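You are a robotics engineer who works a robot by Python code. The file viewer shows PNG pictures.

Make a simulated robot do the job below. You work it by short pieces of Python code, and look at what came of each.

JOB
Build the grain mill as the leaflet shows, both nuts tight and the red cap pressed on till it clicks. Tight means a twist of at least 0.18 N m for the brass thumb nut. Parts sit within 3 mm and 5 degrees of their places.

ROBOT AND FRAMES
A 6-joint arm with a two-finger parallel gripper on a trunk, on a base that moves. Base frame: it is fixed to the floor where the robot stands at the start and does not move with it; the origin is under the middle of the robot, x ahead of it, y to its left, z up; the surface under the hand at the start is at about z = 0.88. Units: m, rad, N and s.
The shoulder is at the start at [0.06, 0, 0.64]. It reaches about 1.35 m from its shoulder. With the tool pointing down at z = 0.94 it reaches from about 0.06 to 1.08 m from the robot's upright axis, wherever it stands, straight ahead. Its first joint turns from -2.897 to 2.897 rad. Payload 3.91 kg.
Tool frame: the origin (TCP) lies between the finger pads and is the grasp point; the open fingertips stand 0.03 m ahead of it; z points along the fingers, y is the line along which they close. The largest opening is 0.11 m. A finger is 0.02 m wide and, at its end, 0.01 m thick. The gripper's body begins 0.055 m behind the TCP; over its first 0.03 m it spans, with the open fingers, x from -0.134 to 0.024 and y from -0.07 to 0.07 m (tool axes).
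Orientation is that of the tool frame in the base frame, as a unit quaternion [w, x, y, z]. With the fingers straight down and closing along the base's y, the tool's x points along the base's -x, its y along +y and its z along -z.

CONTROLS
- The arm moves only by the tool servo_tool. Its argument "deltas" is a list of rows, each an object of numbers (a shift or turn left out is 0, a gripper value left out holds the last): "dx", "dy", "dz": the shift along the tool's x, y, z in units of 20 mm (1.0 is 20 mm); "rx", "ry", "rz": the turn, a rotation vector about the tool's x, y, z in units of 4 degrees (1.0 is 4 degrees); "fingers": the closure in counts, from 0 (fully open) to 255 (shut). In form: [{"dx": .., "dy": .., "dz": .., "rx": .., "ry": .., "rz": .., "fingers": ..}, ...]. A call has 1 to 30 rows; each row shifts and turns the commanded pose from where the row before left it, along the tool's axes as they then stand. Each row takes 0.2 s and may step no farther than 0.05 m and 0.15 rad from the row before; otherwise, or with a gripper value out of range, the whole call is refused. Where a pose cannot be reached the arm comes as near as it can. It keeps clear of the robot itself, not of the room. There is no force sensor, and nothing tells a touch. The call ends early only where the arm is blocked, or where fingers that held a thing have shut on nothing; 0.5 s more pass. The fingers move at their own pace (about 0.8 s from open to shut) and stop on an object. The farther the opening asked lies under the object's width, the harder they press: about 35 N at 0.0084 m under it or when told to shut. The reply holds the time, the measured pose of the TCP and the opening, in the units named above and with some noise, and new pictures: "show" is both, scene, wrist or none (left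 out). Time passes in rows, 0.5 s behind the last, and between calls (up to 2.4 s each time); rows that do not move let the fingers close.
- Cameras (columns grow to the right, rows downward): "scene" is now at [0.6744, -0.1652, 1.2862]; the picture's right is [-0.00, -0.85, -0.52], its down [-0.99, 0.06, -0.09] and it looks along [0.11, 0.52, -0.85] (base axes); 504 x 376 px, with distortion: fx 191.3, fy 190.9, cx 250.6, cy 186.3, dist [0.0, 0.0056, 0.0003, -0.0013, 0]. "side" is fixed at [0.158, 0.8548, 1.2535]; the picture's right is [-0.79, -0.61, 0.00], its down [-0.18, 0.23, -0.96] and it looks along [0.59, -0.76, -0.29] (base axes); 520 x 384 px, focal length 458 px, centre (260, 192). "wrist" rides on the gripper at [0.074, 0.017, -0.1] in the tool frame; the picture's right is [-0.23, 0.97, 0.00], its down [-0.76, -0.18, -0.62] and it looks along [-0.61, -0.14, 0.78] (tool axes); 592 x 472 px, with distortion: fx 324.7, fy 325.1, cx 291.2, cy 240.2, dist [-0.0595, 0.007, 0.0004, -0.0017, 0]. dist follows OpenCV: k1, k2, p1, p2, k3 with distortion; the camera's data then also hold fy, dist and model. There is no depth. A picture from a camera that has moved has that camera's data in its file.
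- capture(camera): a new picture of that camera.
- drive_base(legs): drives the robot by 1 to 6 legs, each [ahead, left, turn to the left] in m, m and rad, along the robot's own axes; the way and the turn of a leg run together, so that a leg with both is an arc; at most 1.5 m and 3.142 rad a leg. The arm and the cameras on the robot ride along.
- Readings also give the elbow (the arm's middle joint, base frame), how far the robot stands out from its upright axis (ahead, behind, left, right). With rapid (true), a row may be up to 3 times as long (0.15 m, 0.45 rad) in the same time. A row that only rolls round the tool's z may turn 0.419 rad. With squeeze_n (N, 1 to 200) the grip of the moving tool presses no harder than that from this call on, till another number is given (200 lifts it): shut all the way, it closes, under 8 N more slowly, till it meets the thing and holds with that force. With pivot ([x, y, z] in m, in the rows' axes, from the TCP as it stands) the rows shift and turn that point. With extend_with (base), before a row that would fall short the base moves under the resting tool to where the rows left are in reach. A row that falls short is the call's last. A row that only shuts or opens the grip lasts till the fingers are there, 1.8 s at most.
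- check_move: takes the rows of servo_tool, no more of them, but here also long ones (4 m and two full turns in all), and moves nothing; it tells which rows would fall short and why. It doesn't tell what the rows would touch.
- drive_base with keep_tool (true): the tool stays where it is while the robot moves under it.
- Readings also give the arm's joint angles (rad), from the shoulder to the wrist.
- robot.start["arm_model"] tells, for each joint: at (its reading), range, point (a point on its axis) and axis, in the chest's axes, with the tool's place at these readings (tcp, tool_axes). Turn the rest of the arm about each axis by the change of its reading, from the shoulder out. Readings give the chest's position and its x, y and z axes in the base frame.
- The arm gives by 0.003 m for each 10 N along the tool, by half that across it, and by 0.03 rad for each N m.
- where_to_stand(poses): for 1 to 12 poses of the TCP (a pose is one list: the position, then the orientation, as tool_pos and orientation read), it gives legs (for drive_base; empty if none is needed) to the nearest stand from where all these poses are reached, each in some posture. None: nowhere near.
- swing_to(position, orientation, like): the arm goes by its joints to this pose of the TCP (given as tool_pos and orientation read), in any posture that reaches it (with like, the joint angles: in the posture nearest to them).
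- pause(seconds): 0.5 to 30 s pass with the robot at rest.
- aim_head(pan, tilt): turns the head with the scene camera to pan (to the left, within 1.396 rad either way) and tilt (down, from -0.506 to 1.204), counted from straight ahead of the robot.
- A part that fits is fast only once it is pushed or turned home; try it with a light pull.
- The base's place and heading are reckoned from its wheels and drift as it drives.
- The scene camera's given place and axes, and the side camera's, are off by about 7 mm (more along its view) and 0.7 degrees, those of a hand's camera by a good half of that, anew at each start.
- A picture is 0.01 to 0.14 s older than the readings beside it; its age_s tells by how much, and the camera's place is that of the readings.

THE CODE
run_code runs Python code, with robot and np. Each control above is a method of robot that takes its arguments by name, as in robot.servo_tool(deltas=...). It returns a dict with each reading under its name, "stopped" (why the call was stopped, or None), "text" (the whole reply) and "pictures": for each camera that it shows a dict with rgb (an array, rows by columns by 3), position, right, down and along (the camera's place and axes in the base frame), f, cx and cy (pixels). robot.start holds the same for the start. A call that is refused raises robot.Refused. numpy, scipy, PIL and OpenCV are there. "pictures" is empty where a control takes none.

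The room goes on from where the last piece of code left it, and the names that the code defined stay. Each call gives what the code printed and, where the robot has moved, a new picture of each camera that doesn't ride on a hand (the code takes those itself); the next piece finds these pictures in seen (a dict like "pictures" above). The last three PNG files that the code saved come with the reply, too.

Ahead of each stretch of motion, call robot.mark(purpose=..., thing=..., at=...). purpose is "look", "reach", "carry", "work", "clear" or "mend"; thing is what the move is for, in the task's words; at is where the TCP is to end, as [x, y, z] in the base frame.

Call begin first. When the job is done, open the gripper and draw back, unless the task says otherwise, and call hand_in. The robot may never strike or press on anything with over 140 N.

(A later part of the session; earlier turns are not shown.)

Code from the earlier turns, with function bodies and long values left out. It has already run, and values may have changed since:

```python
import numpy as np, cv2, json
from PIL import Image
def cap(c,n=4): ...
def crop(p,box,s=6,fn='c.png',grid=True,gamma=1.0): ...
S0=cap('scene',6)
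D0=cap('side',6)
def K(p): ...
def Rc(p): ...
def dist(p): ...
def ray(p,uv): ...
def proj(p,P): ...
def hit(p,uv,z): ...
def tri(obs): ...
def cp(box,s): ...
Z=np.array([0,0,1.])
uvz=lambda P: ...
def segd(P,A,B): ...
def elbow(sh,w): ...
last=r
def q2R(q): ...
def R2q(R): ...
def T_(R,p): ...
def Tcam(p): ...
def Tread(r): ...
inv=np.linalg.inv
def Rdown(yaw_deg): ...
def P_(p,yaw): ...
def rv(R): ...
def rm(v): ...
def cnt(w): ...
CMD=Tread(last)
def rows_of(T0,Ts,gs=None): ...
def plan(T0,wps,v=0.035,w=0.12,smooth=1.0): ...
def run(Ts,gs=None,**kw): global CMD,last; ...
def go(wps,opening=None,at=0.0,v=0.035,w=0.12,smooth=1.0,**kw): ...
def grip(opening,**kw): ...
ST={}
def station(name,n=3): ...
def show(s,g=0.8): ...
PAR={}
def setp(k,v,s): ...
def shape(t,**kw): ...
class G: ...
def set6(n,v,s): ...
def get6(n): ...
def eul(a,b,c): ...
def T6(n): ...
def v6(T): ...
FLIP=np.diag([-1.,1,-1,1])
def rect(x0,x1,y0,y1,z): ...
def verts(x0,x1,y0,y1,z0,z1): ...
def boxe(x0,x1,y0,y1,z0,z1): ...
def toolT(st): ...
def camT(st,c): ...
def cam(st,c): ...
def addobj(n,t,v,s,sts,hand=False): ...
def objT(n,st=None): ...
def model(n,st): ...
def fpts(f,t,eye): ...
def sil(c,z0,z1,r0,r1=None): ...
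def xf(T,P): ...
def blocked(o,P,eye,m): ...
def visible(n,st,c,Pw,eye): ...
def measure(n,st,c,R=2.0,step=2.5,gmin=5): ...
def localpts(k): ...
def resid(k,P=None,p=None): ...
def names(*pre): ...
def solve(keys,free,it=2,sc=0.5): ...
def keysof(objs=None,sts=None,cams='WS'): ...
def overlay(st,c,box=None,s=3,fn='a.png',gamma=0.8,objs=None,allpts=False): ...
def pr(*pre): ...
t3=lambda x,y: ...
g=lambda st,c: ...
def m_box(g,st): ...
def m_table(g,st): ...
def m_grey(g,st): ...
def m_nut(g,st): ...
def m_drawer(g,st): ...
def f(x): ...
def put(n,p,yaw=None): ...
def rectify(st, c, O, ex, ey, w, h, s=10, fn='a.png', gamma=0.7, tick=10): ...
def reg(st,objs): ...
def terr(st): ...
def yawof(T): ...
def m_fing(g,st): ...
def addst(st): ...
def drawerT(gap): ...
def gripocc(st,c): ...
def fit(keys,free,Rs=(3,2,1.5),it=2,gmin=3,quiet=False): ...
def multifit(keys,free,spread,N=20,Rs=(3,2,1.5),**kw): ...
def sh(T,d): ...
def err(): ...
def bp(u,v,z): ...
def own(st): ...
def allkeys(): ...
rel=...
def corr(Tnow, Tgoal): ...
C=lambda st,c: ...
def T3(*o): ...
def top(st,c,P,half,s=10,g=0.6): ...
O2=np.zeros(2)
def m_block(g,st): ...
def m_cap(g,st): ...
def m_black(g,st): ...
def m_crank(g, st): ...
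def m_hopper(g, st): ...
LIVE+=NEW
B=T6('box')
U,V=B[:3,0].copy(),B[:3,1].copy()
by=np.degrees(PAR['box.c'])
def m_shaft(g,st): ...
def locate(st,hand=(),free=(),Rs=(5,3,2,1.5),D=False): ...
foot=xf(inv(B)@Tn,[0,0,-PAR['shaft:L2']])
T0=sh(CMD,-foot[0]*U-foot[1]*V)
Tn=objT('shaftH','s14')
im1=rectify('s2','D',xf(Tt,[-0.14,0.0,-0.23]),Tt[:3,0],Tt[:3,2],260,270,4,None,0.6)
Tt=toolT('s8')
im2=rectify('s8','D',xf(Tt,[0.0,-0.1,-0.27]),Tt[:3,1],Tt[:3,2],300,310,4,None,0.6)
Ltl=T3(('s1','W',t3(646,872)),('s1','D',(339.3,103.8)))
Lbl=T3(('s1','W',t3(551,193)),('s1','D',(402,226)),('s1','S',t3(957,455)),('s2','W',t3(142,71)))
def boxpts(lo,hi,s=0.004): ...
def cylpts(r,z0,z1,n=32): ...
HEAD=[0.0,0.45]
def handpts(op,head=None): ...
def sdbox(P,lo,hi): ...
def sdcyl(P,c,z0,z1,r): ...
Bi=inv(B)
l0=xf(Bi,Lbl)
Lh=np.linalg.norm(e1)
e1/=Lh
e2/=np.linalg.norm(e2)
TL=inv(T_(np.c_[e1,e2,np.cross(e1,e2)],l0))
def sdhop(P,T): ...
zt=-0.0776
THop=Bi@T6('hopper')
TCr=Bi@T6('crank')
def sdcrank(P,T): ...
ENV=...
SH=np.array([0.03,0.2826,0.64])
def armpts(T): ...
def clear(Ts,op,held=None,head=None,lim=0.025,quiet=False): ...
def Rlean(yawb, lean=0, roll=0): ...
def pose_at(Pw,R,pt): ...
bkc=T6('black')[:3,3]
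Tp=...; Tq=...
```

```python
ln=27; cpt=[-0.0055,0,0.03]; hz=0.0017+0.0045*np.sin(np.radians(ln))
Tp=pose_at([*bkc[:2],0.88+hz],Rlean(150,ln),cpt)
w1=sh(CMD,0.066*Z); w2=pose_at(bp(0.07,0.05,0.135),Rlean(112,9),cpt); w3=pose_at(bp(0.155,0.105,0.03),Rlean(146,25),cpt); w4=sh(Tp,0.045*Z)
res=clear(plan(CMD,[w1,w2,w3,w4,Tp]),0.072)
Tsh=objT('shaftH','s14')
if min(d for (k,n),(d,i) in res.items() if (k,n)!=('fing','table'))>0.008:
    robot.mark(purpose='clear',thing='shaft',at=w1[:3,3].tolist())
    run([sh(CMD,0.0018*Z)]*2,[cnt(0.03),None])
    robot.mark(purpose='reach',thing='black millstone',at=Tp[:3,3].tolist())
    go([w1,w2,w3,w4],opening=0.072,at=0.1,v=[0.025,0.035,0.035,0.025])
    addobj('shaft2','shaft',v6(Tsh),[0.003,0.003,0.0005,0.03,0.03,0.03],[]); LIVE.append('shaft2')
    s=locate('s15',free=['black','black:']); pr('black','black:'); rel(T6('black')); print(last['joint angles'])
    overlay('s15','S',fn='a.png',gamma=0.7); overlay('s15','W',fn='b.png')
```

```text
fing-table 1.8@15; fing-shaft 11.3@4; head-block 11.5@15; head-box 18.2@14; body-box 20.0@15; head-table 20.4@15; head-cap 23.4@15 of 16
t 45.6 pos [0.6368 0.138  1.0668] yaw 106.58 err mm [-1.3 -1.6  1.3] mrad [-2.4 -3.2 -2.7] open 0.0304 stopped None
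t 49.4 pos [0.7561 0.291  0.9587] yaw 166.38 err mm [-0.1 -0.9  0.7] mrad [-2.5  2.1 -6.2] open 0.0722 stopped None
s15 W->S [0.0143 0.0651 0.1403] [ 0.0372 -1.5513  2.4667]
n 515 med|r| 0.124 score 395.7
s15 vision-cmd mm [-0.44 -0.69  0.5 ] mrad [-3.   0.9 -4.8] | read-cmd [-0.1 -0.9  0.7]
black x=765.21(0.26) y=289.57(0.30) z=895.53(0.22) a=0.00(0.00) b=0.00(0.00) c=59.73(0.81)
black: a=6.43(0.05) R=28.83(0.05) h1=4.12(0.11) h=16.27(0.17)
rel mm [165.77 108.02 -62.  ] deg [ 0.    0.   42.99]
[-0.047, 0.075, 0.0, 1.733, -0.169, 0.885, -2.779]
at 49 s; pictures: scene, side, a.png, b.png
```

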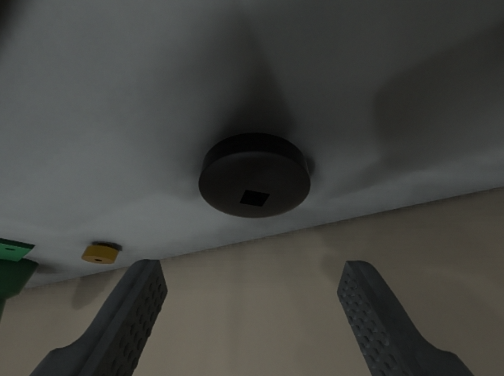

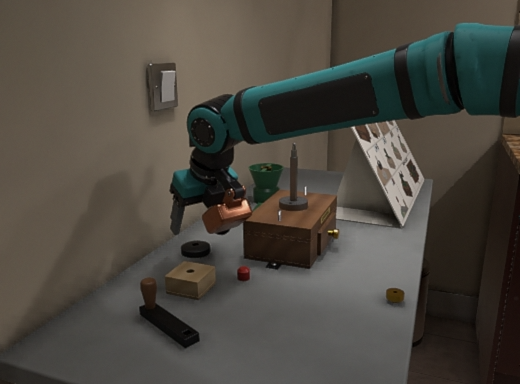

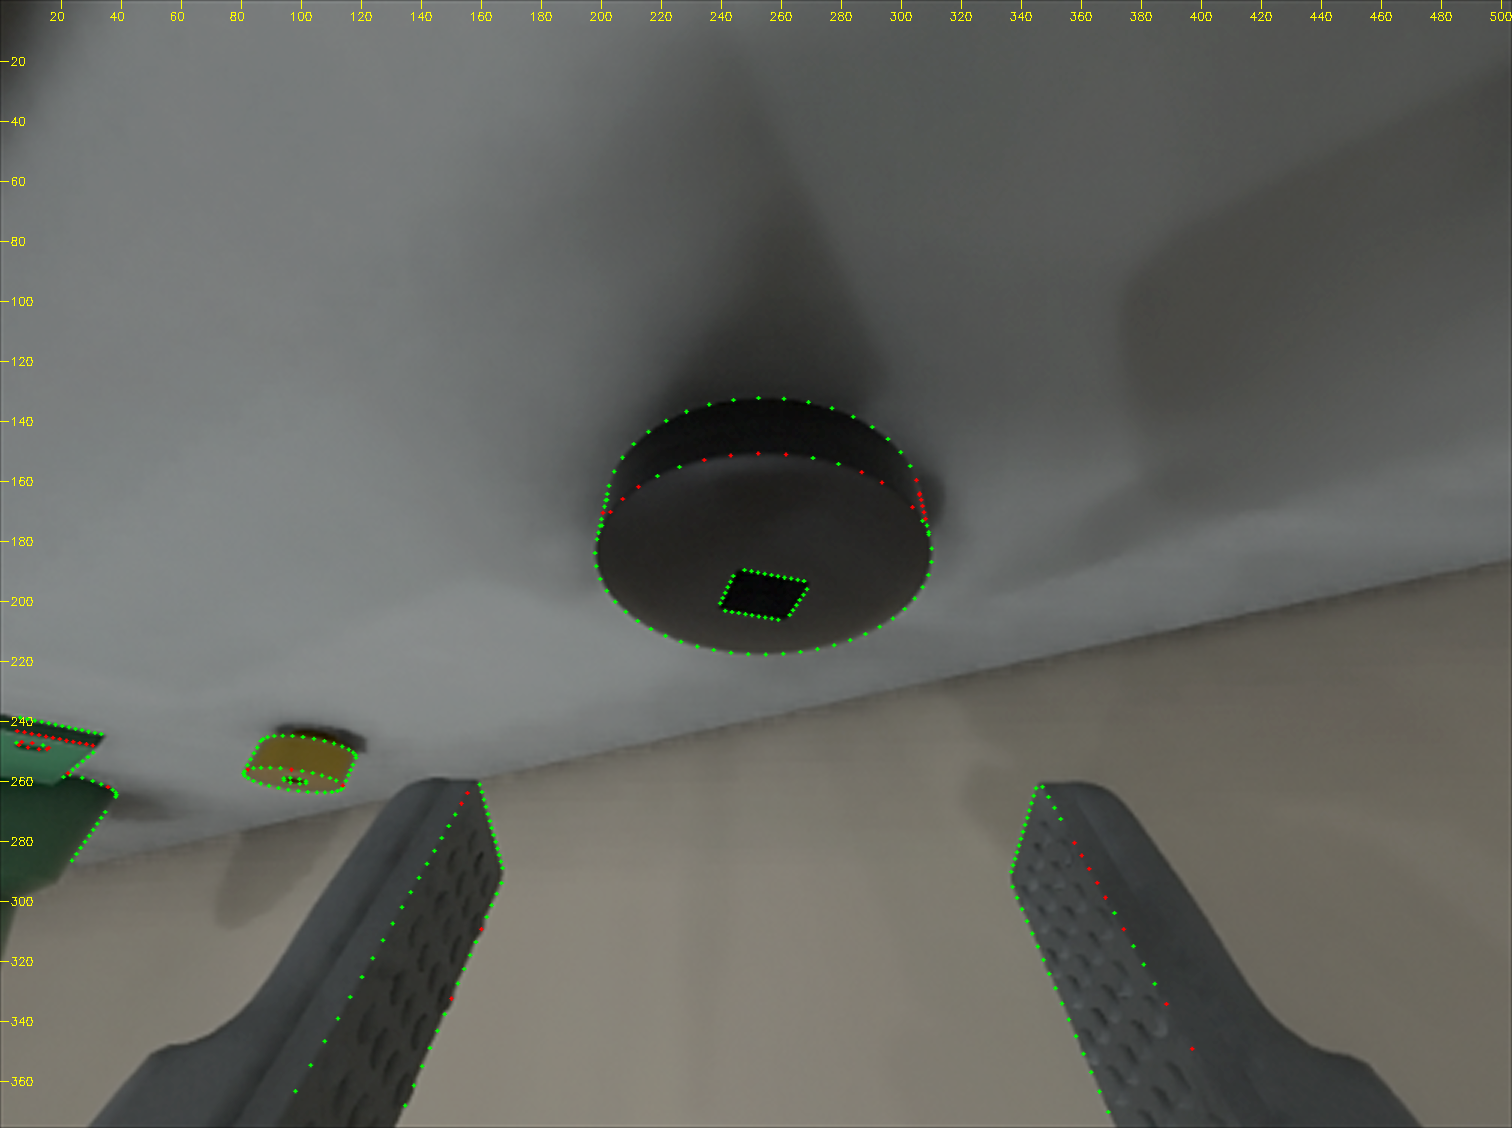

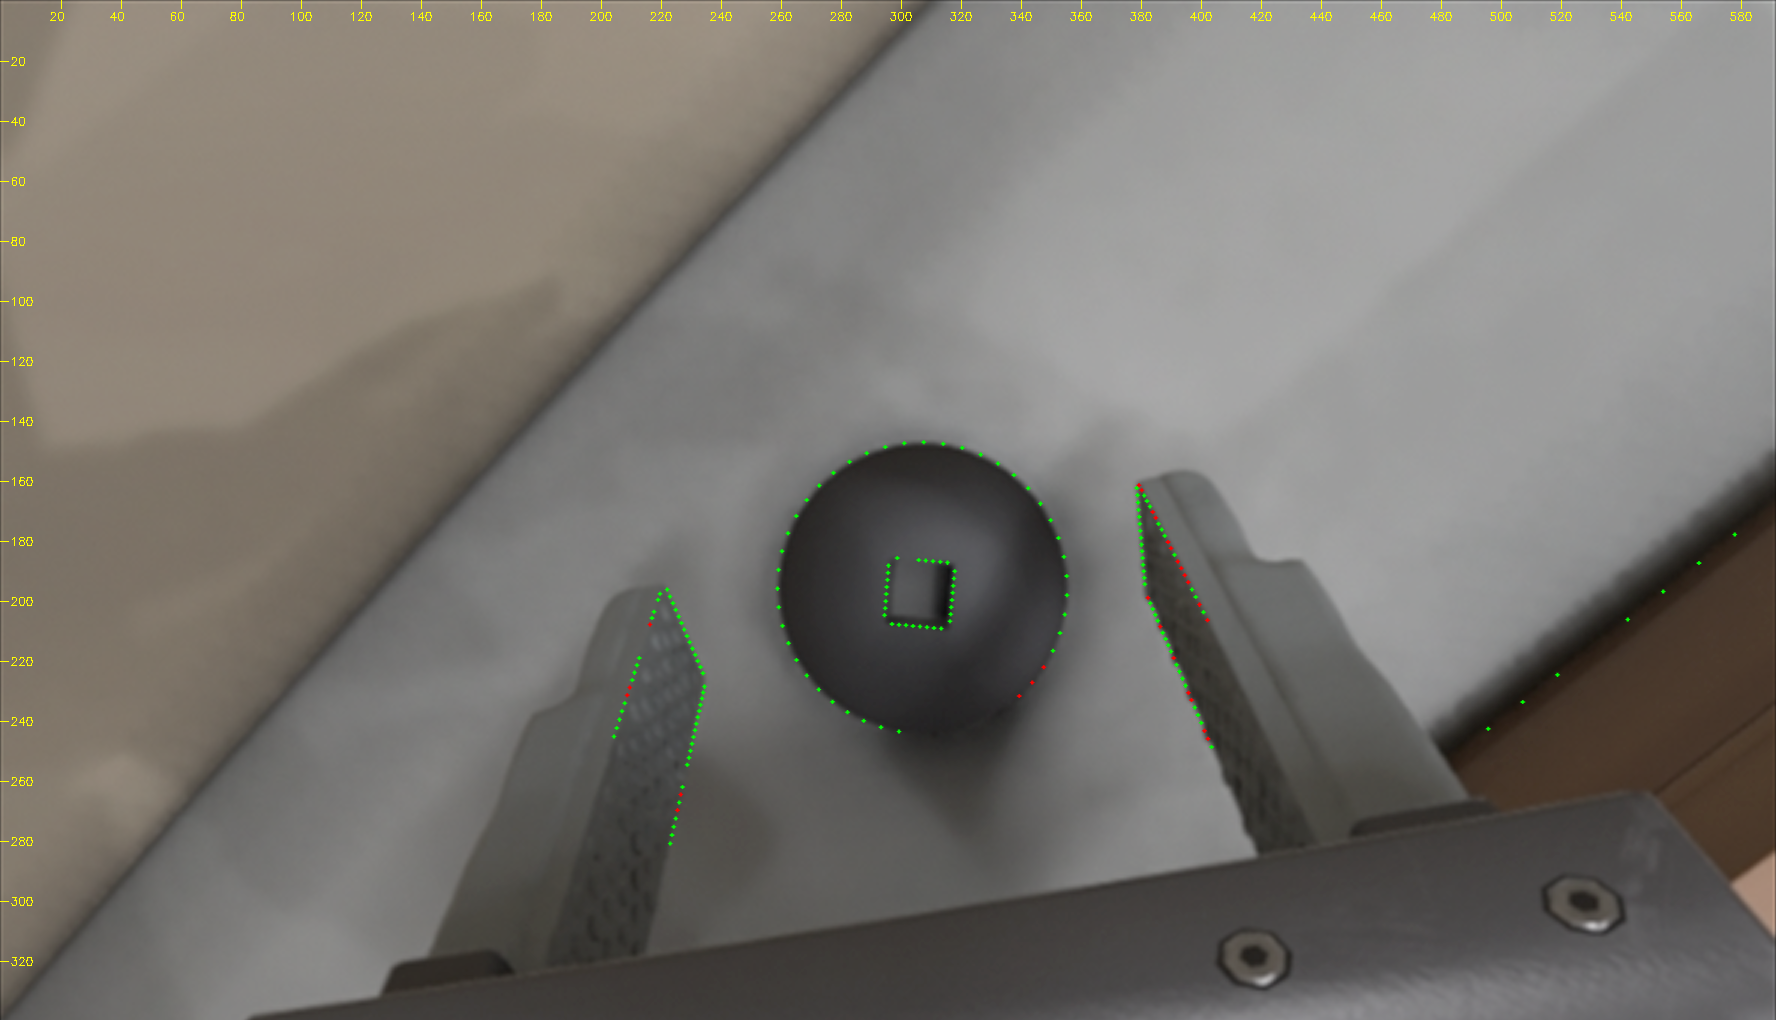

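```python
fit(allkeys()+[('shaft2','s15','D')],list(PAR),Rs=(2,1.25),gmin=4); pr('mW','mS','box','black'); terr('s15'); B=T6('box'); rel(T6('shaft2')); rel(T6('black'))
Bk=T6('black'); off=toolT('s15')[:3,3]-ST['s15']['cmd'][:3,3]
Tp=sh(pose_at([*Bk[:2,3],0.88+hz],Rlean(150,ln),cpt),-off*[1,1,0.5])
go([sh(Tp,0.025*Z),Tp],v=0.018); r=grip(0.0)
if 0.054<r['opening']<0.059:
    Hb=inv(toolT('s15')@inv(ST['s15']['cmd'])@CMD)@Bk
    Tq=B@T_(np.eye(3),[0.0005,0.001,0.128+0.008+0.0163])@inv(Hb)
    held=xf(Hb,cylpts(0.029,-0.0163,-0.004))
    wp=[sh(CMD,0.05*Z),pose_at(bp(0.125,0.09,0.09),Rlean(133,ln),cpt),pose_at(bp(0.055,0.038,0.152),Rlean(114,ln),cpt),sh(Tq,0.01*Z+0.005*U),Tq]
    res=clear(plan(CMD,wp)[2:],0.058,held)
    robot.mark(purpose='carry',thing='black millstone',at=(Tq[:3,3]-0.1226*Z).tolist())
    go(wp,v=[0.025,0.035,0.035,0.025,0.012])
    LIVE.remove('black'); addobj('blackH','black',v6(FLIP@Hb),[0.001]*3+[0.03]*3,[],hand=True)
    s=station('s16'); reg('s16',LIVE+['blackH'])
    fit(keysof([n for n in LIVE if n!='shaft2'],sts=['s16']),own('s16'),Rs=(5,3,2,1.5),gmin=4); terr('s16')
    multifit(keysof(['blackH'],['s16'],'WSD'),names('blackH'),{'blackH.x':0.0005,'blackH.z':0.0005,'blackH.c':0.02},N=6,Rs=(4,2,1.5))
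    rel(objT('blackH','s16')); pr('blackH'); print(v6(FLIP@Hb))
    overlay('s16','S',fn='a.png',gamma=0.7,allpts=True); overlay('s16','W',(220,130,400,290),7,fn='b.png',allpts=True); overlay('s16','D',(245,100,335,220),9,fn='c.png',allpts=True)
```

```text
n 16277 med|r| 0.128 score 12994.8
mW x=-4.66(0.06) y=-0.26(0.17) z=-4.31(0.23) a=-0.06(0.05) b=-0.01(0.02) c=0.38(0.02)
mS x=0.05(0.19) y=-5.27(0.22) z=2.99(0.28) a=0.14(0.04) b=-0.23(0.04) c=-0.42(0.04)
box x=637.45(0.15) y=138.31(0.15) z=957.74(0.24) a=0.00(0.00) b=0.00(0.00) c=16.74(0.03)
black x=764.72(0.19) y=289.67(0.18) z=896.02(0.26) a=0.00(0.00) b=0.00(0.00) c=59.85(0.58)
s15 vision-cmd mm [-0.89 -0.69  0.87] mrad [-1.9  0.9 -4.1] | read-cmd [-0.1 -0.9  0.7]
rel mm [ -0.61   2.87 101.63] deg [-0.01 -0.06 -0.37]
rel mm [165.48 108.29 -61.72] deg [ 0.    0.   43.11]
t 50.9 pos [0.7583 0.2918 0.9125] yaw 166.38 err mm [ 1.2 -0.6 -0. ] mrad [-2.5  2.1 -6.2] open 0.0722 stopped None
t 51.9 pos [0.7579 0.2917 0.9128] yaw 166.41 err mm [ 0.8 -0.7  0.3] mrad [-1.5 -6.3 -5.7] open 0.057 stopped None
held-shaft 17.5@7; fing-shaft 21.1@7 of 10
t 55.3 pos [0.6325 0.1449 1.1273] yaw 123.05 err mm [-0.2 -1.7 -0.1] mrad [-4.2 -3.6 -5.9] open 0.057 stopped None
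s16 W->S [0.0152 0.0654 0.1406] [ 0.0408 -1.5505  2.4658]
n 728 med|r| 0.152 score 563.0
s16 vision-cmd mm [-0.85 -1.01  0.51] mrad [-0.4 -2.5 -3. ] | read-cmd [-0.2 -1.7 -0.1]
scores [151.9 151.7 150.5 150.4 150.4 149.4]
n 194 med|r| 0.194 score 152.6
rel mm [ -0.89   0.63 153.66] deg [ 0.08  0.08 -0.33]
blackH x=0.12(0.03) y=0.00(0.04) z=-18.51(0.03) a=26.16(0.16) b=7.62(0.34) c=-105.02(0.64)
[ 0.0001 -0.0002 -0.0195  0.4542  0.1285 -1.8321]
at 55 s; pictures: scene, side, a.png, b.png, c.png
```

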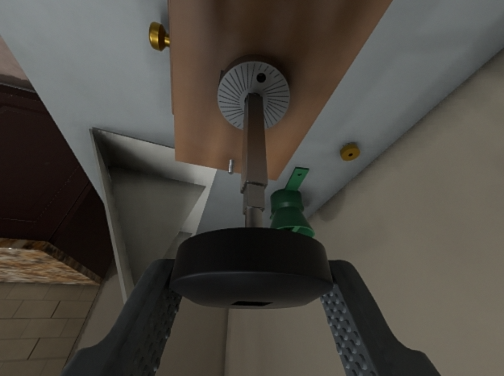

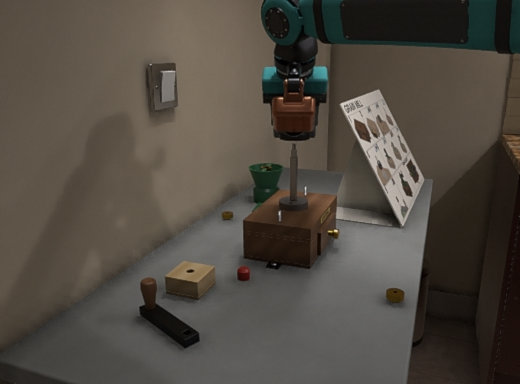

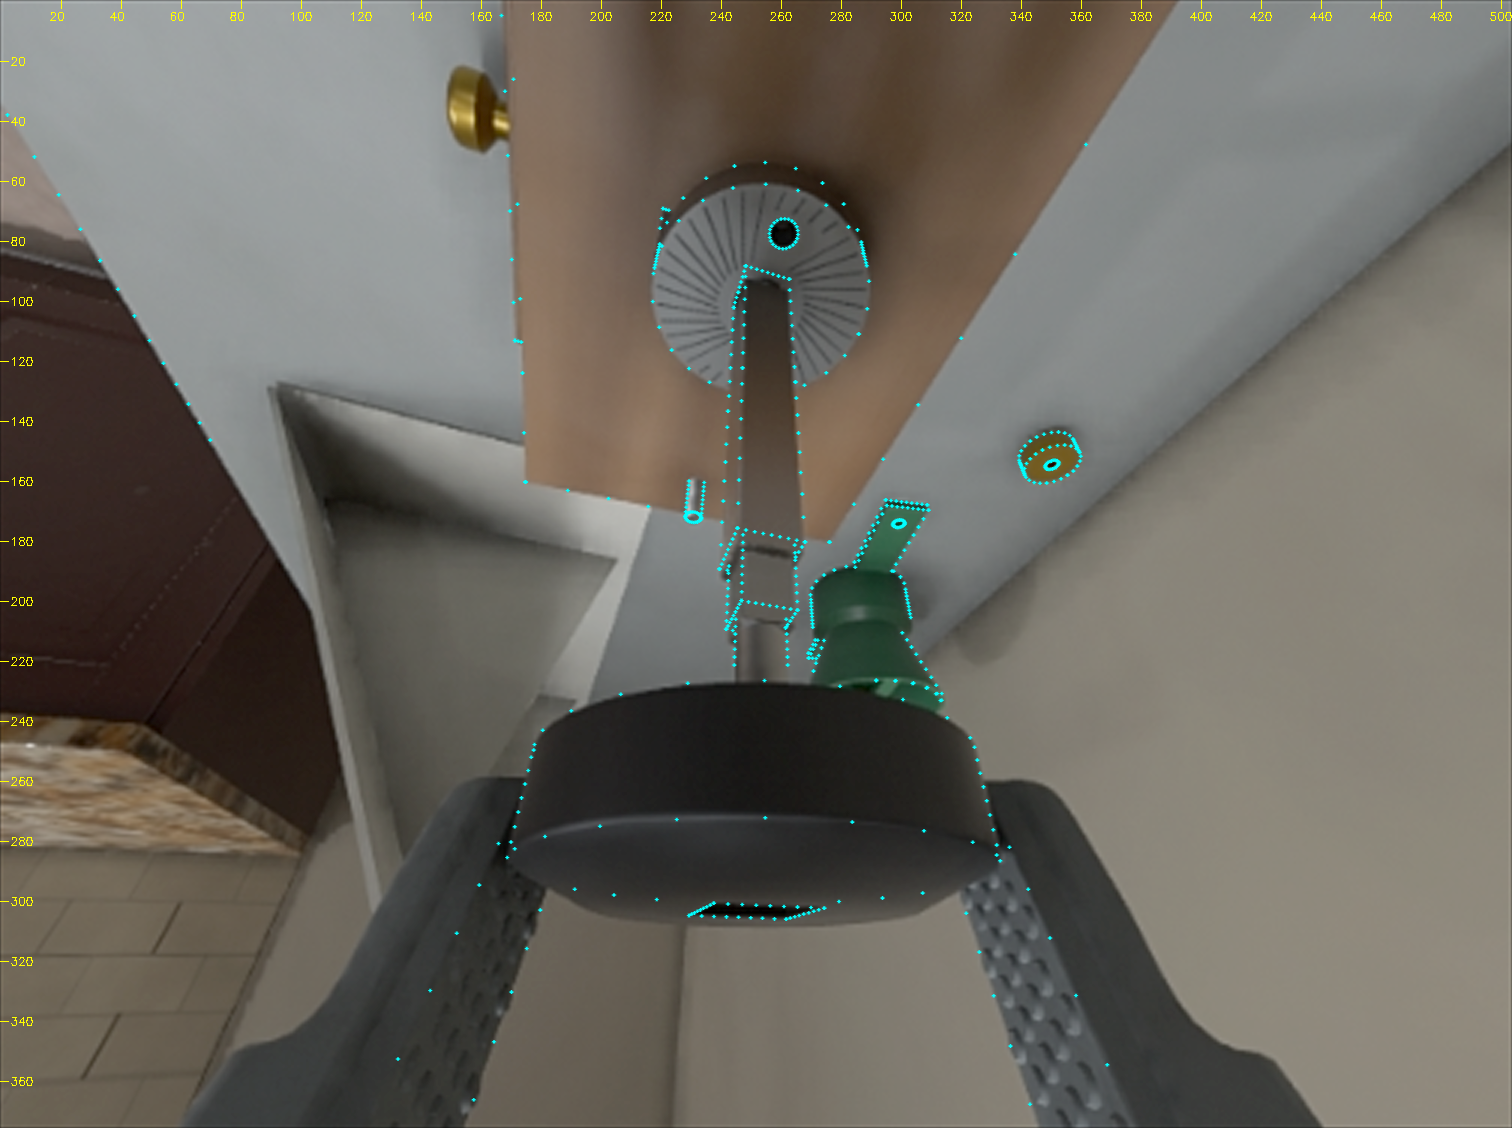

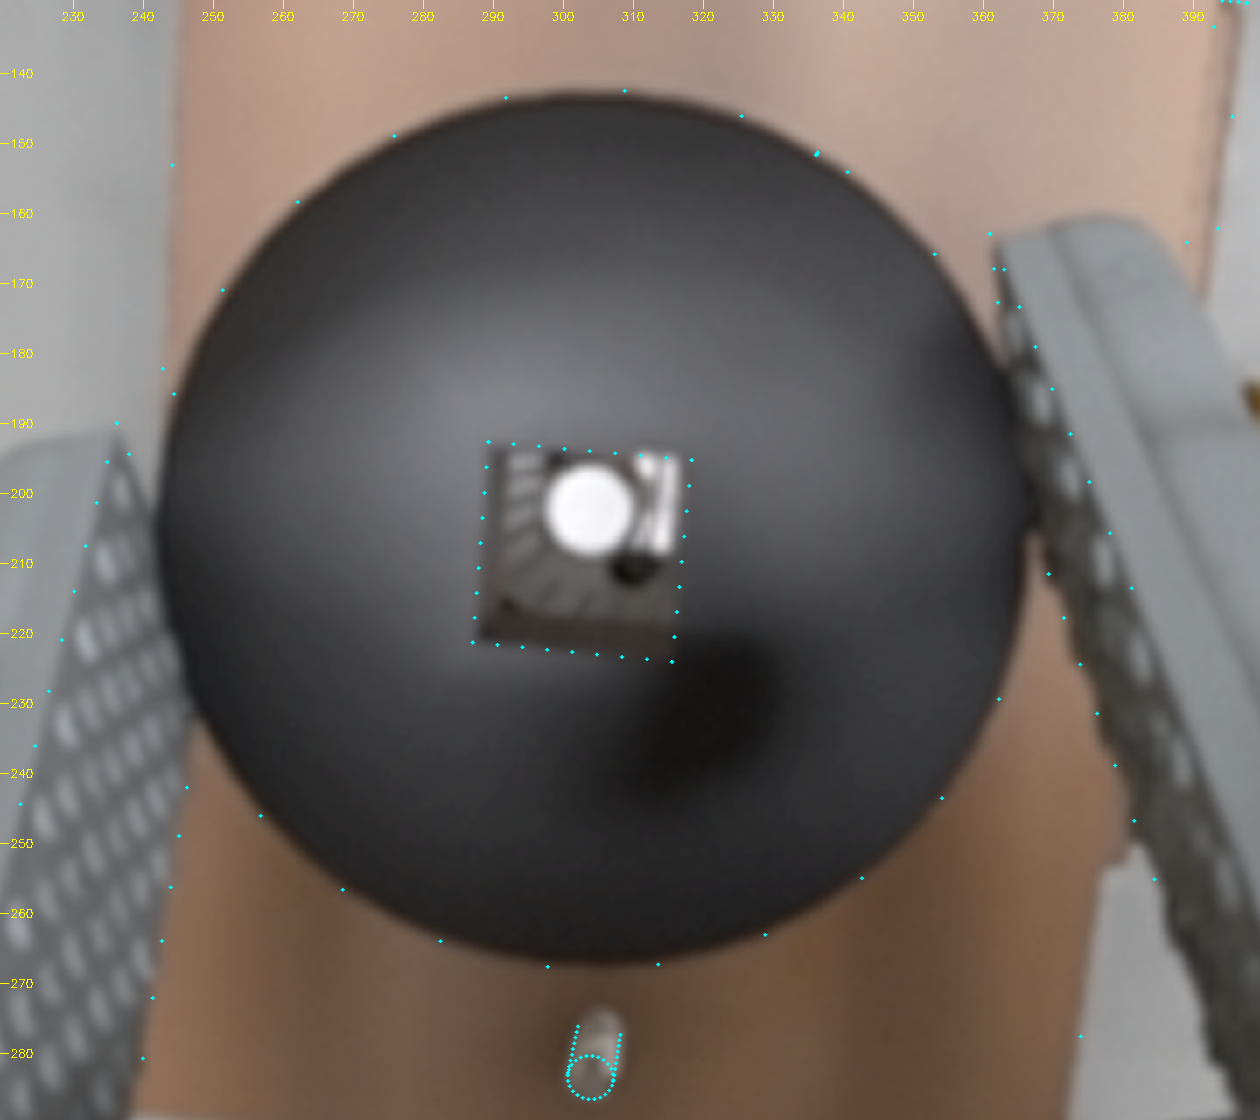

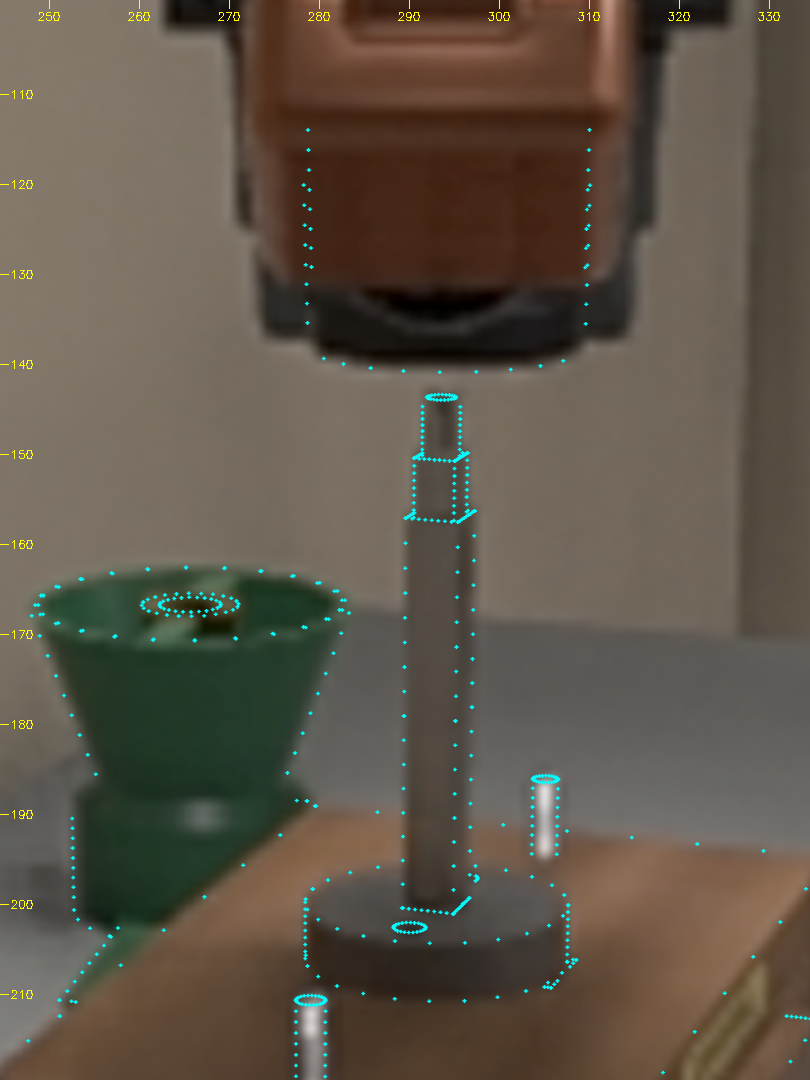

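```python
set6('shaft2',v6(B@T_(np.eye(3),[0,0.0003,0.102])),[0.001,0.001,0.0003,0.01,0.01,0.01])
fit(keysof(['shaft2'],['s16'],'SD')+[('shaft2','s15','D')],names('shaft2'),Rs=(2,1.5),gmin=4); rel(T6('shaft2'))
im=ST['s16']['W']['rgb'].astype(float).mean(2); sub=im[194:211,295:311]; m=sub>170; lab=cv2.connectedComponents(m.astype(np.uint8))[1]; m=lab==lab[8,9]; ys,xs=np.nonzero(m); uv=(xs.mean()+295,ys.mean()+194); print(uv)
tip=hit(C('s16','W'),uv,B[2,3]+0.1277); print('tip by wrist',xf(inv(B),tip)*1000,'by fit',xf(inv(B)@T6('shaft2'),[0,0,0.0257])*1000)
Tn=objT('blackH','s16'); print('hole bottom',xf(inv(B)@Tn,[0,0,-0.0163])*1000)
overlay('s16','S',(215,80,295,240),7,fn='a.png',gamma=0.7);
```

```text
n 307 med|r| 0.230 score 219.5
rel mm [  0.26   0.01 101.95] deg [ 0.71  0.26 -0.54]
(np.float64(303.7567567567568), np.float64(202.3153153153153))
tip by wrist [  0.1979   0.5683 127.7   ] by fit [  0.3789  -0.3098 127.6486]
hole bottom [ -0.9098   0.6536 137.3575]
at 55 s; pictures: a.png
```

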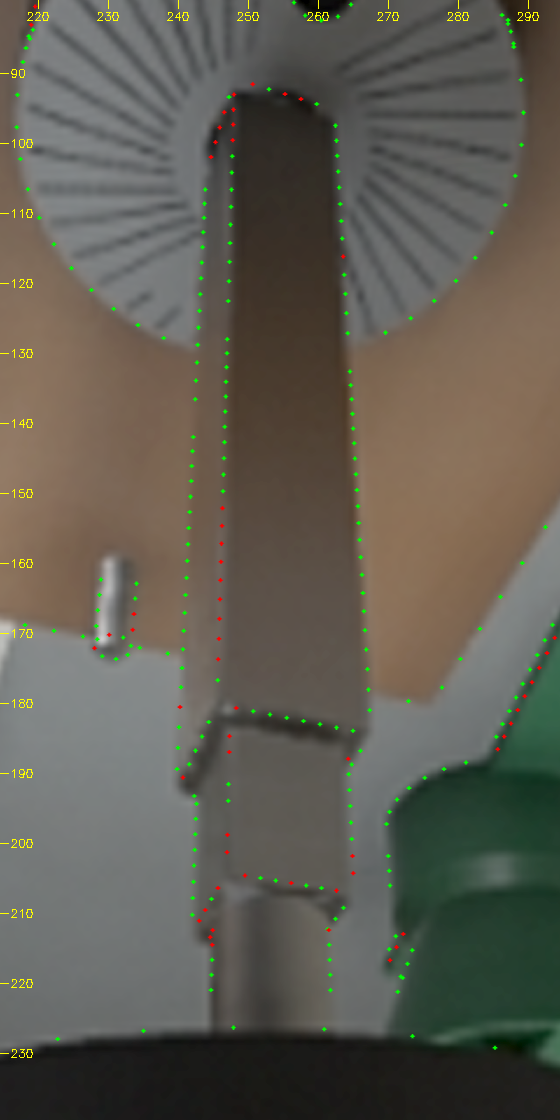

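```python
T0=sh(CMD,0.001*U-0.0002*V)
go([sh(T0,-0.006*Z),sh(T0,-0.0325*Z)],v=0.009,smooth=0.5)
s=station('s17'); reg('s17',LIVE+['blackH'])
fit(keysof([n for n in LIVE if n!='shaft2'],sts=['s17']),own('s17'),Rs=(5,3,2,1.5),gmin=4); terr('s17')
def tipW(st,z=0.1277,thr=None):
    p=C(st,'W'); c0=proj(p,bp(0,0,z))[0]; x0,y0=(c0.round().astype(int)-12); sub=p['rgb'].astype(float).mean(2)[y0:y0+25,x0:x0+25]; sub=cv2.resize(sub,None,fx=4,fy=4,interpolation=cv2.INTER_CUBIC)
    m=(sub>(thr or 0.8*sub[50,50])).astype(np.uint8); m=cv2.morphologyEx(m,cv2.MORPH_OPEN,cv2.getStructuringElement(cv2.MORPH_ELLIPSE,(25,25))); lab=cv2.connectedComponents(m)[1]; ys,xs=np.nonzero(lab==lab[50,50])
    uv=((xs.mean()+.5)/4-.5+x0,(ys.mean()+.5)/4-.5+y0); print('tip px',uv,'r',np.sqrt(len(xs)/np.pi)/4); return xf(inv(B),hit(p,uv,B[2,3]+z))
tp=tipW('s17'); Tn=objT('blackH','s17'); rel(Tn); print(tp*1000,'hole bottom',xf(inv(B)@Tn,[0,0,-0.0163])*1000)
overlay('s17','W',(270,180,340,240),14,fn='b.png',allpts=True,objs=['blackH']);
```

```text
t 56.6 pos [0.6328 0.1453 1.0958] yaw 123.05 err mm [-0.9 -1.4  0.9] mrad [-4.2 -3.6 -5.9] open 0.057 stopped None
s17 W->S [0.0132 0.0666 0.1402] [ 0.0383 -1.5496  2.4676]
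n 618 med|r| 0.199 score 447.5
s17 vision-cmd mm [-2.33 -1.99  1.66] mrad [ 3.8 -6.1 -1.5] | read-cmd [-0.9 -1.4  0.9]
tip px (np.float64(300.65958788898234), np.float64(209.6970142977292)) r 6.878139780061604
rel mm [ -1.49  -0.03 122.29] deg [ 0.25 -0.19 -0.24]
[ -1.0923  -0.0881 127.7   ] hole bottom [ -1.4389   0.0426 105.9863]
at 57 s; pictures: scene, side, b.png
```

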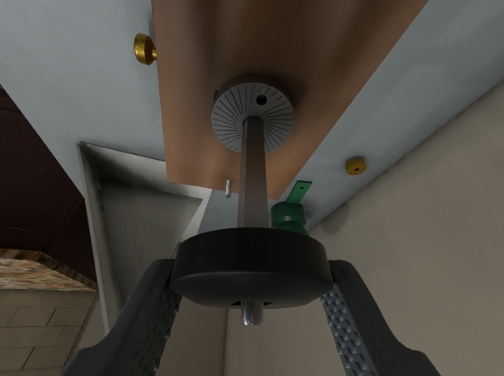

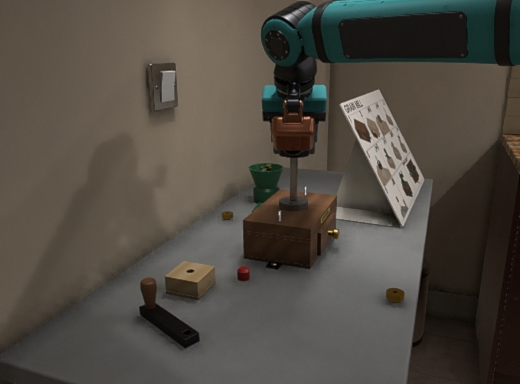

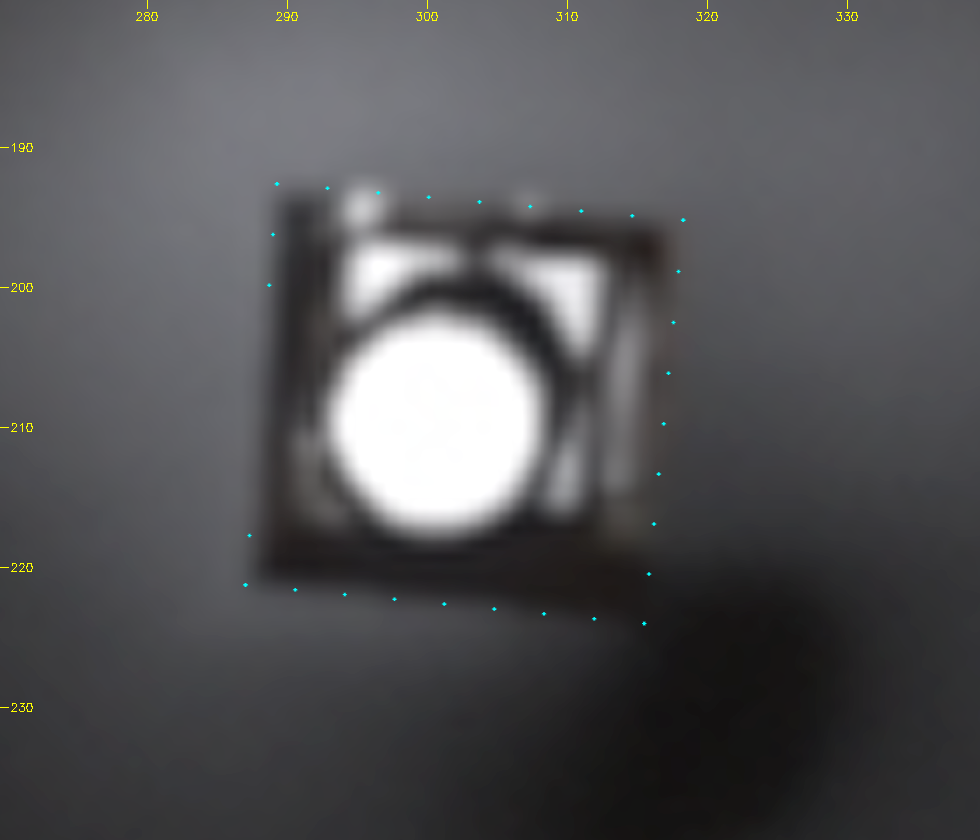

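```python
T1=sh(CMD,0.0003*U-0.0001*V)
go([sh(T1,-0.001*Z),sh(T1,-0.009*Z)],v=0.003,smooth=0.3)
if err()[2]<0.0028:
    go([sh(T1,-0.08*Z),sh(T1,-0.0925*Z)],v=[0.014,0.005],smooth=0.6)
s=station('s18'); reg('s18',LIVE+['blackH'])
fit(keysof([n for n in LIVE if n!='shaft2'],sts=['s18']),own('s18'),Rs=(5,3,2,1.5),gmin=4); terr('s18'); rel(objT('blackH','s18'))
overlay('s18','S',fn='a.png',gamma=0.6,allpts=True); overlay('s18','D',(245,130,345,230),9,fn='c.png',gamma=0.6);
```

```text
t 57.8 pos [0.6338 0.1456 1.0864] yaw 123.24 err mm [-0.2 -1.1  0.5] mrad [-0.  -3.1 -2.6] open 0.057 stopped None
t 60.1 pos [0.6342 0.145  1.0032] yaw 123.28 err mm [ 0.2 -1.7  0.8] mrad [ 1.1 -1.  -1.9] open 0.057 stopped None
s18 W->S [0.0134 0.0658 0.1396] [ 0.0333 -1.5518  2.4651]
n 368 med|r| 0.279 score 231.6
s18 vision-cmd mm [-0.72 -2.16  0.62] mrad [ 2.4 -4.7  1.3] | read-cmd [ 0.2 -1.7  0.8]
rel mm [ 0.3  -0.77 28.75] deg [ 0.2  -0.09 -0.08]
at 60 s; pictures: scene, side, a.png, c.png
```

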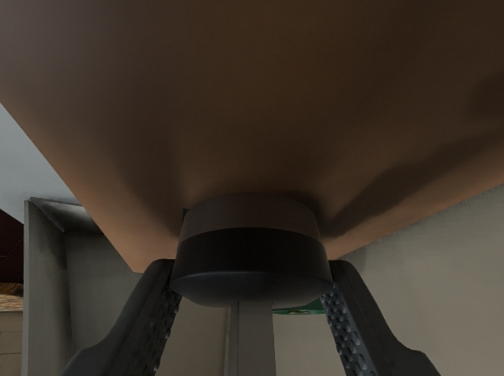

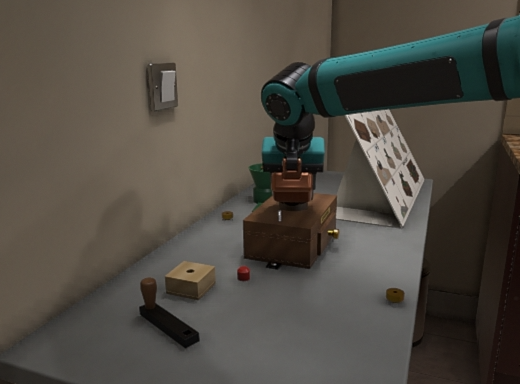

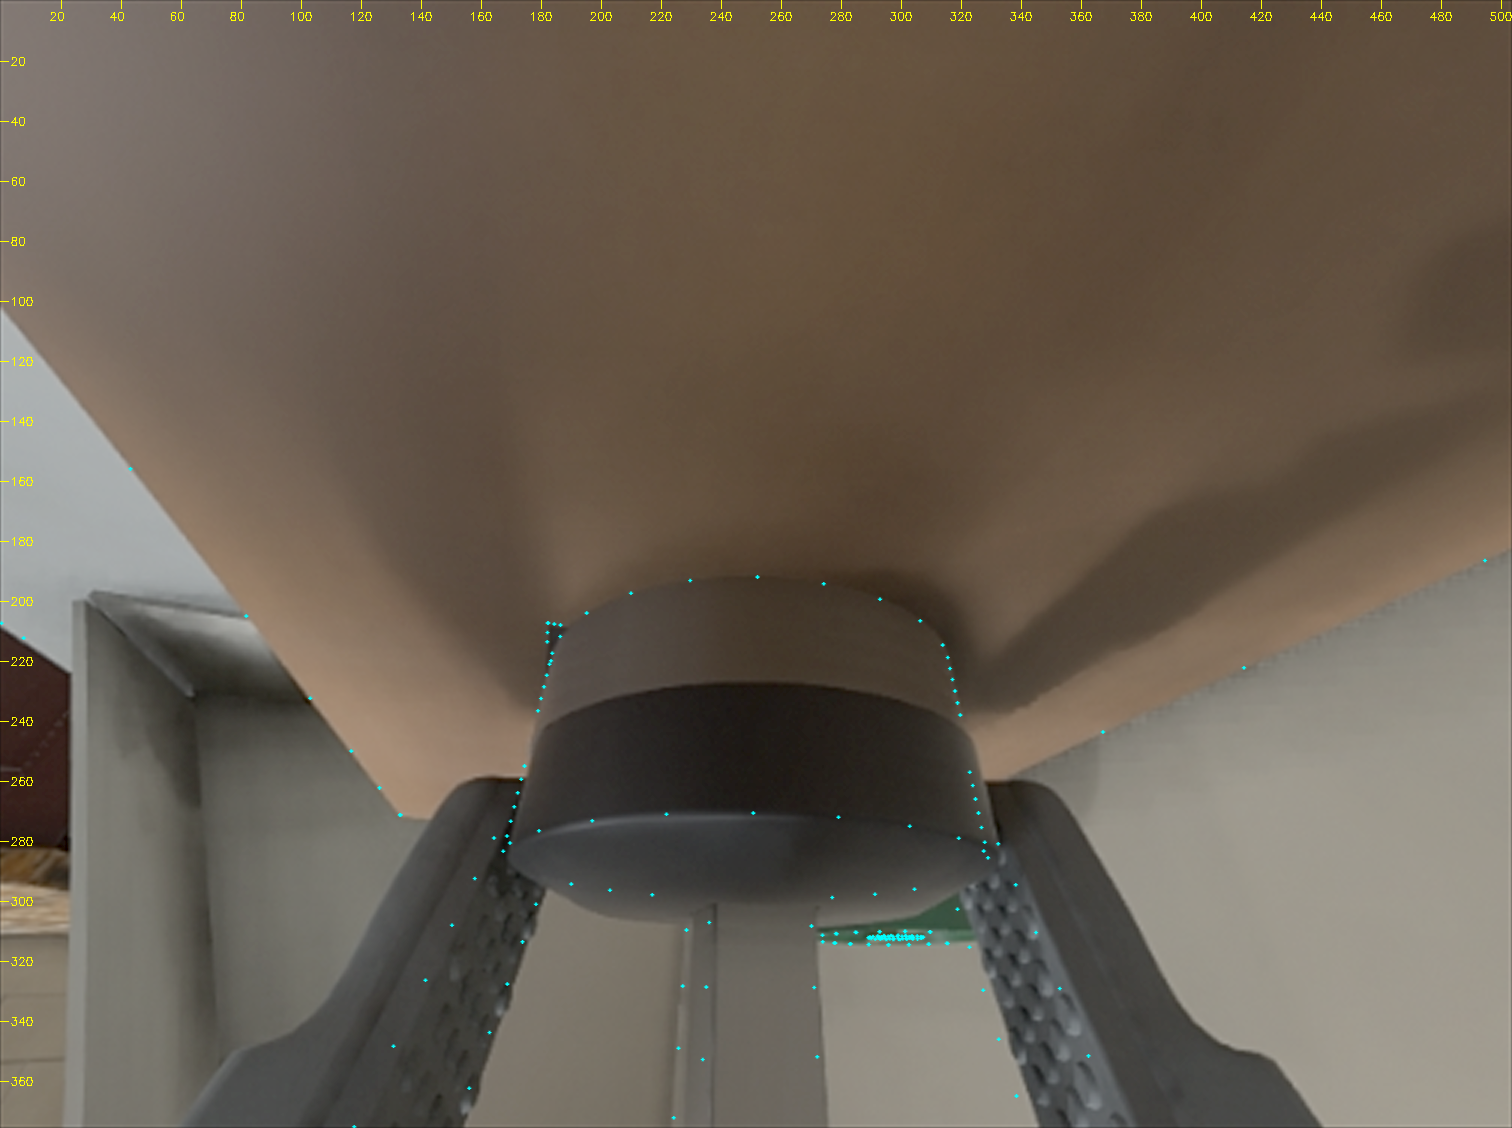

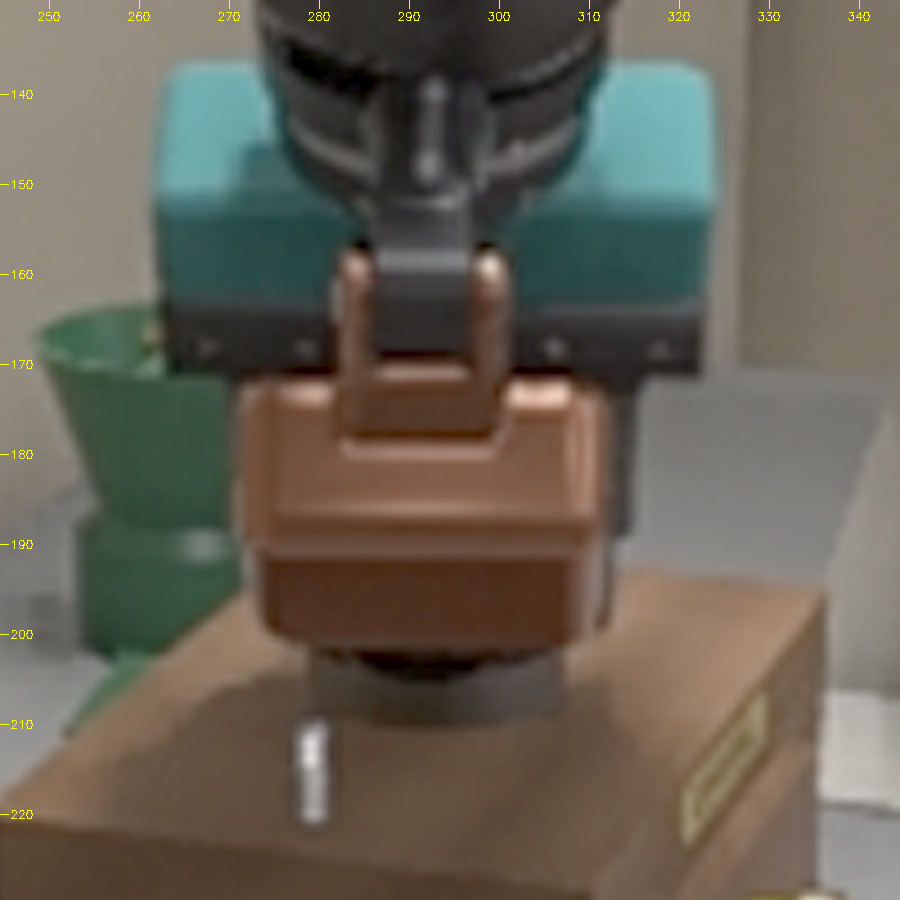

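```python
Bi=inv(B); ENV['black']=lambda P:sdcyl(P,O2,0.013,0.028,0.0288)
Hp=T6('hopper'); THop=Bi@Hp; hyb=np.degrees(PAR['hopper.c'])-by; pr('hopper','hopper:')
tipc=[0,0,0.03]
Tp=pose_at([*Hp[:2,3],0.88+0.09-0.017],Rlean(hyb),tipc)
w1=sh(CMD,-0.035*CMD[:3,2]); w2=pose_at(bp(-0.008,0.038,0.135),Rlean(104,17),tipc); w3=pose_at(bp(0.06,-0.02,0.165),Rlean(100,5),tipc); w4=pose_at(bp(0.145,-0.225,0.10),Rlean(hyb),tipc); w5=sh(Tp,0.05*Z)
res=clear(plan(CMD,[w1,w2,w3,w4,w5,Tp]),0.106,lim=0.05)
print(robot.check_move(deltas=rows_of(CMD,[w1,w2,w3,w4,w5,Tp,sh(Tp,0.1*Z)]))['text'])
```

```text
hopper x=851.25(0.31) y=-50.05(0.30) z=879.81(0.28) a=0.00(0.00) b=0.00(0.00) c=24.20(0.07)
hopper: H=91.77(0.16) Ro=44.25(0.13) Ri=43.44(0.13) Hb=91.19(0.16) bo=13.84(0.12) bi=8.80(0.15) Rb=34.70(0.11) h1=28.00(1.00) h2=38.00(0.10) Rn=27.90(0.23) Rt=45.53(0.21) d=84.92(0.21) te=4.56(0.12) rh=3.61(0.14) w=13.23(0.08) L=99.79(0.20)
head-wall -21.8@23; fing-hopper 7.0@23; body-shaft 11.3@0; fing-box 21.9@0; fing-black 22.5@0; fing-grey 24.6@0; fore-leaf 26.2@24; fing-shaft 30.3@6; head-studs 30.4@0; wrist-wall 33.0@24; wcam-shaft 39.0@0; head-box 40.7@0; body-wall 48.7@23 of 25
every row is in reach
at 60 s; pictures: scene, side
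```

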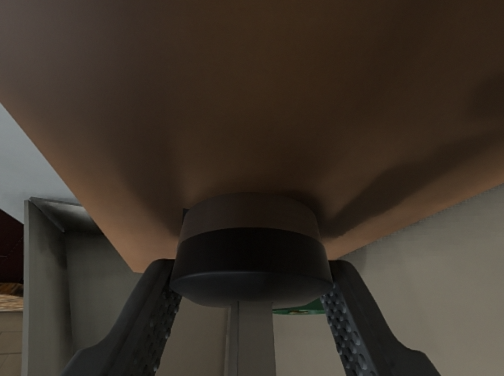

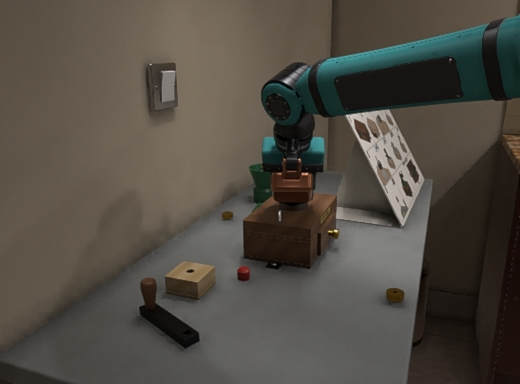

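```python
hyb=np.degrees(PAR['hopper.c'])-by+90
Tp=pose_at([*Hp[:2,3],0.88+0.091-0.017],Rlean(hyb),tipc)
w4=pose_at(bp(0.143,-0.222,0.10),Rlean(hyb),tipc); w5=sh(Tp,0.05*Z)
res=clear(plan(CMD,[w1,w2,w3,w4,w5,Tp]),0.106,lim=0.05)
t=robot.check_move(deltas=rows_of(CMD,[w1,w2,w3,w4,w5,Tp,sh(Tp,0.1*Z)]))['text']; print(t)
if min(d for d,i in res.values())>0.006 and 'every' in t:
    robot.mark(purpose='clear',thing='black millstone',at=w2[:3,3].tolist())
    grip(0.067)
    robot.mark(purpose='reach',thing='green hopper',at=Tp[:3,3].tolist())
    go([w1,w2,w3,w4,w5],opening=0.106,at=0.3,v=[0.025,0.035,0.035,0.035,0.025])
    addobj('black2','black',v6(B@T_(np.eye(3),[0,0,0.0295])),[0.001]*3+[0.002,0.002,0.03],[]); LIVE.append('black2')
    shape('hopper',Ro=(45.7,0.3),Ri=(43,0.3),H=(91,1))
    s=locate('s19',free=['hopper','hopper:']); pr('hopper','hopper:')
    overlay('s19','S',fn='a.png',gamma=0.7); overlay('s19','W',fn='b.png')
```

```text
fing-hopper 7.0@17; body-shaft 11.0@0; fing-box 21.3@0; fing-black 22.5@0; fing-grey 24.3@0; fore-leaf 26.5@18; fing-wall 27.4@17; fing-shaft 28.4@6; head-studs 29.7@0; wrist-wall 33.0@18; wcam-shaft 38.4@0; body-wall 38.9@17; head-box 40.1@0 of 19
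every row is in reach
t 60.6 pos [0.6339 0.1451 1.0031] yaw 123.27 err mm [-0.1 -1.6  0.7] mrad [ 2.   0.7 -2.2] open 0.0668 stopped None
t 65.1 pos [ 0.8505 -0.0538  1.0345] yaw 114.08 err mm [-0.8 -3.7  0.5] mrad [-5.   3.3 -2. ] open 0.1056 stopped None
s19 W->S [0.0138 0.0652 0.141 ] [ 0.0357 -1.553   2.4648]
n 780 med|r| 0.099 score 614.9
s19 vision-cmd mm [-0.88 -3.16  1.24] mrad [-4.1  4.9 -1.3] | read-cmd [-0.8 -3.7  0.5]
hopper x=851.04(0.22) y=-50.08(0.28) z=880.37(0.43) a=0.00(0.00) b=0.00(0.00) c=24.29(0.08)
hopper: H=90.90(0.48) Ro=45.87(0.04) Ri=42.86(0.05) Hb=90.89(0.48) bo=13.92(0.03) bi=8.94(0.04) Rb=34.92(0.19) h1=28.00(1.00) h2=38.00(0.10) Rn=27.00(2.00) Rt=44.00(2.00) d=85.06(0.19) te=3.25(0.48) rh=4.09(0.10) w=12.92(0.07) L=99.64(0.22)
at 65 s; pictures: scene, side, a.png, b.png
```

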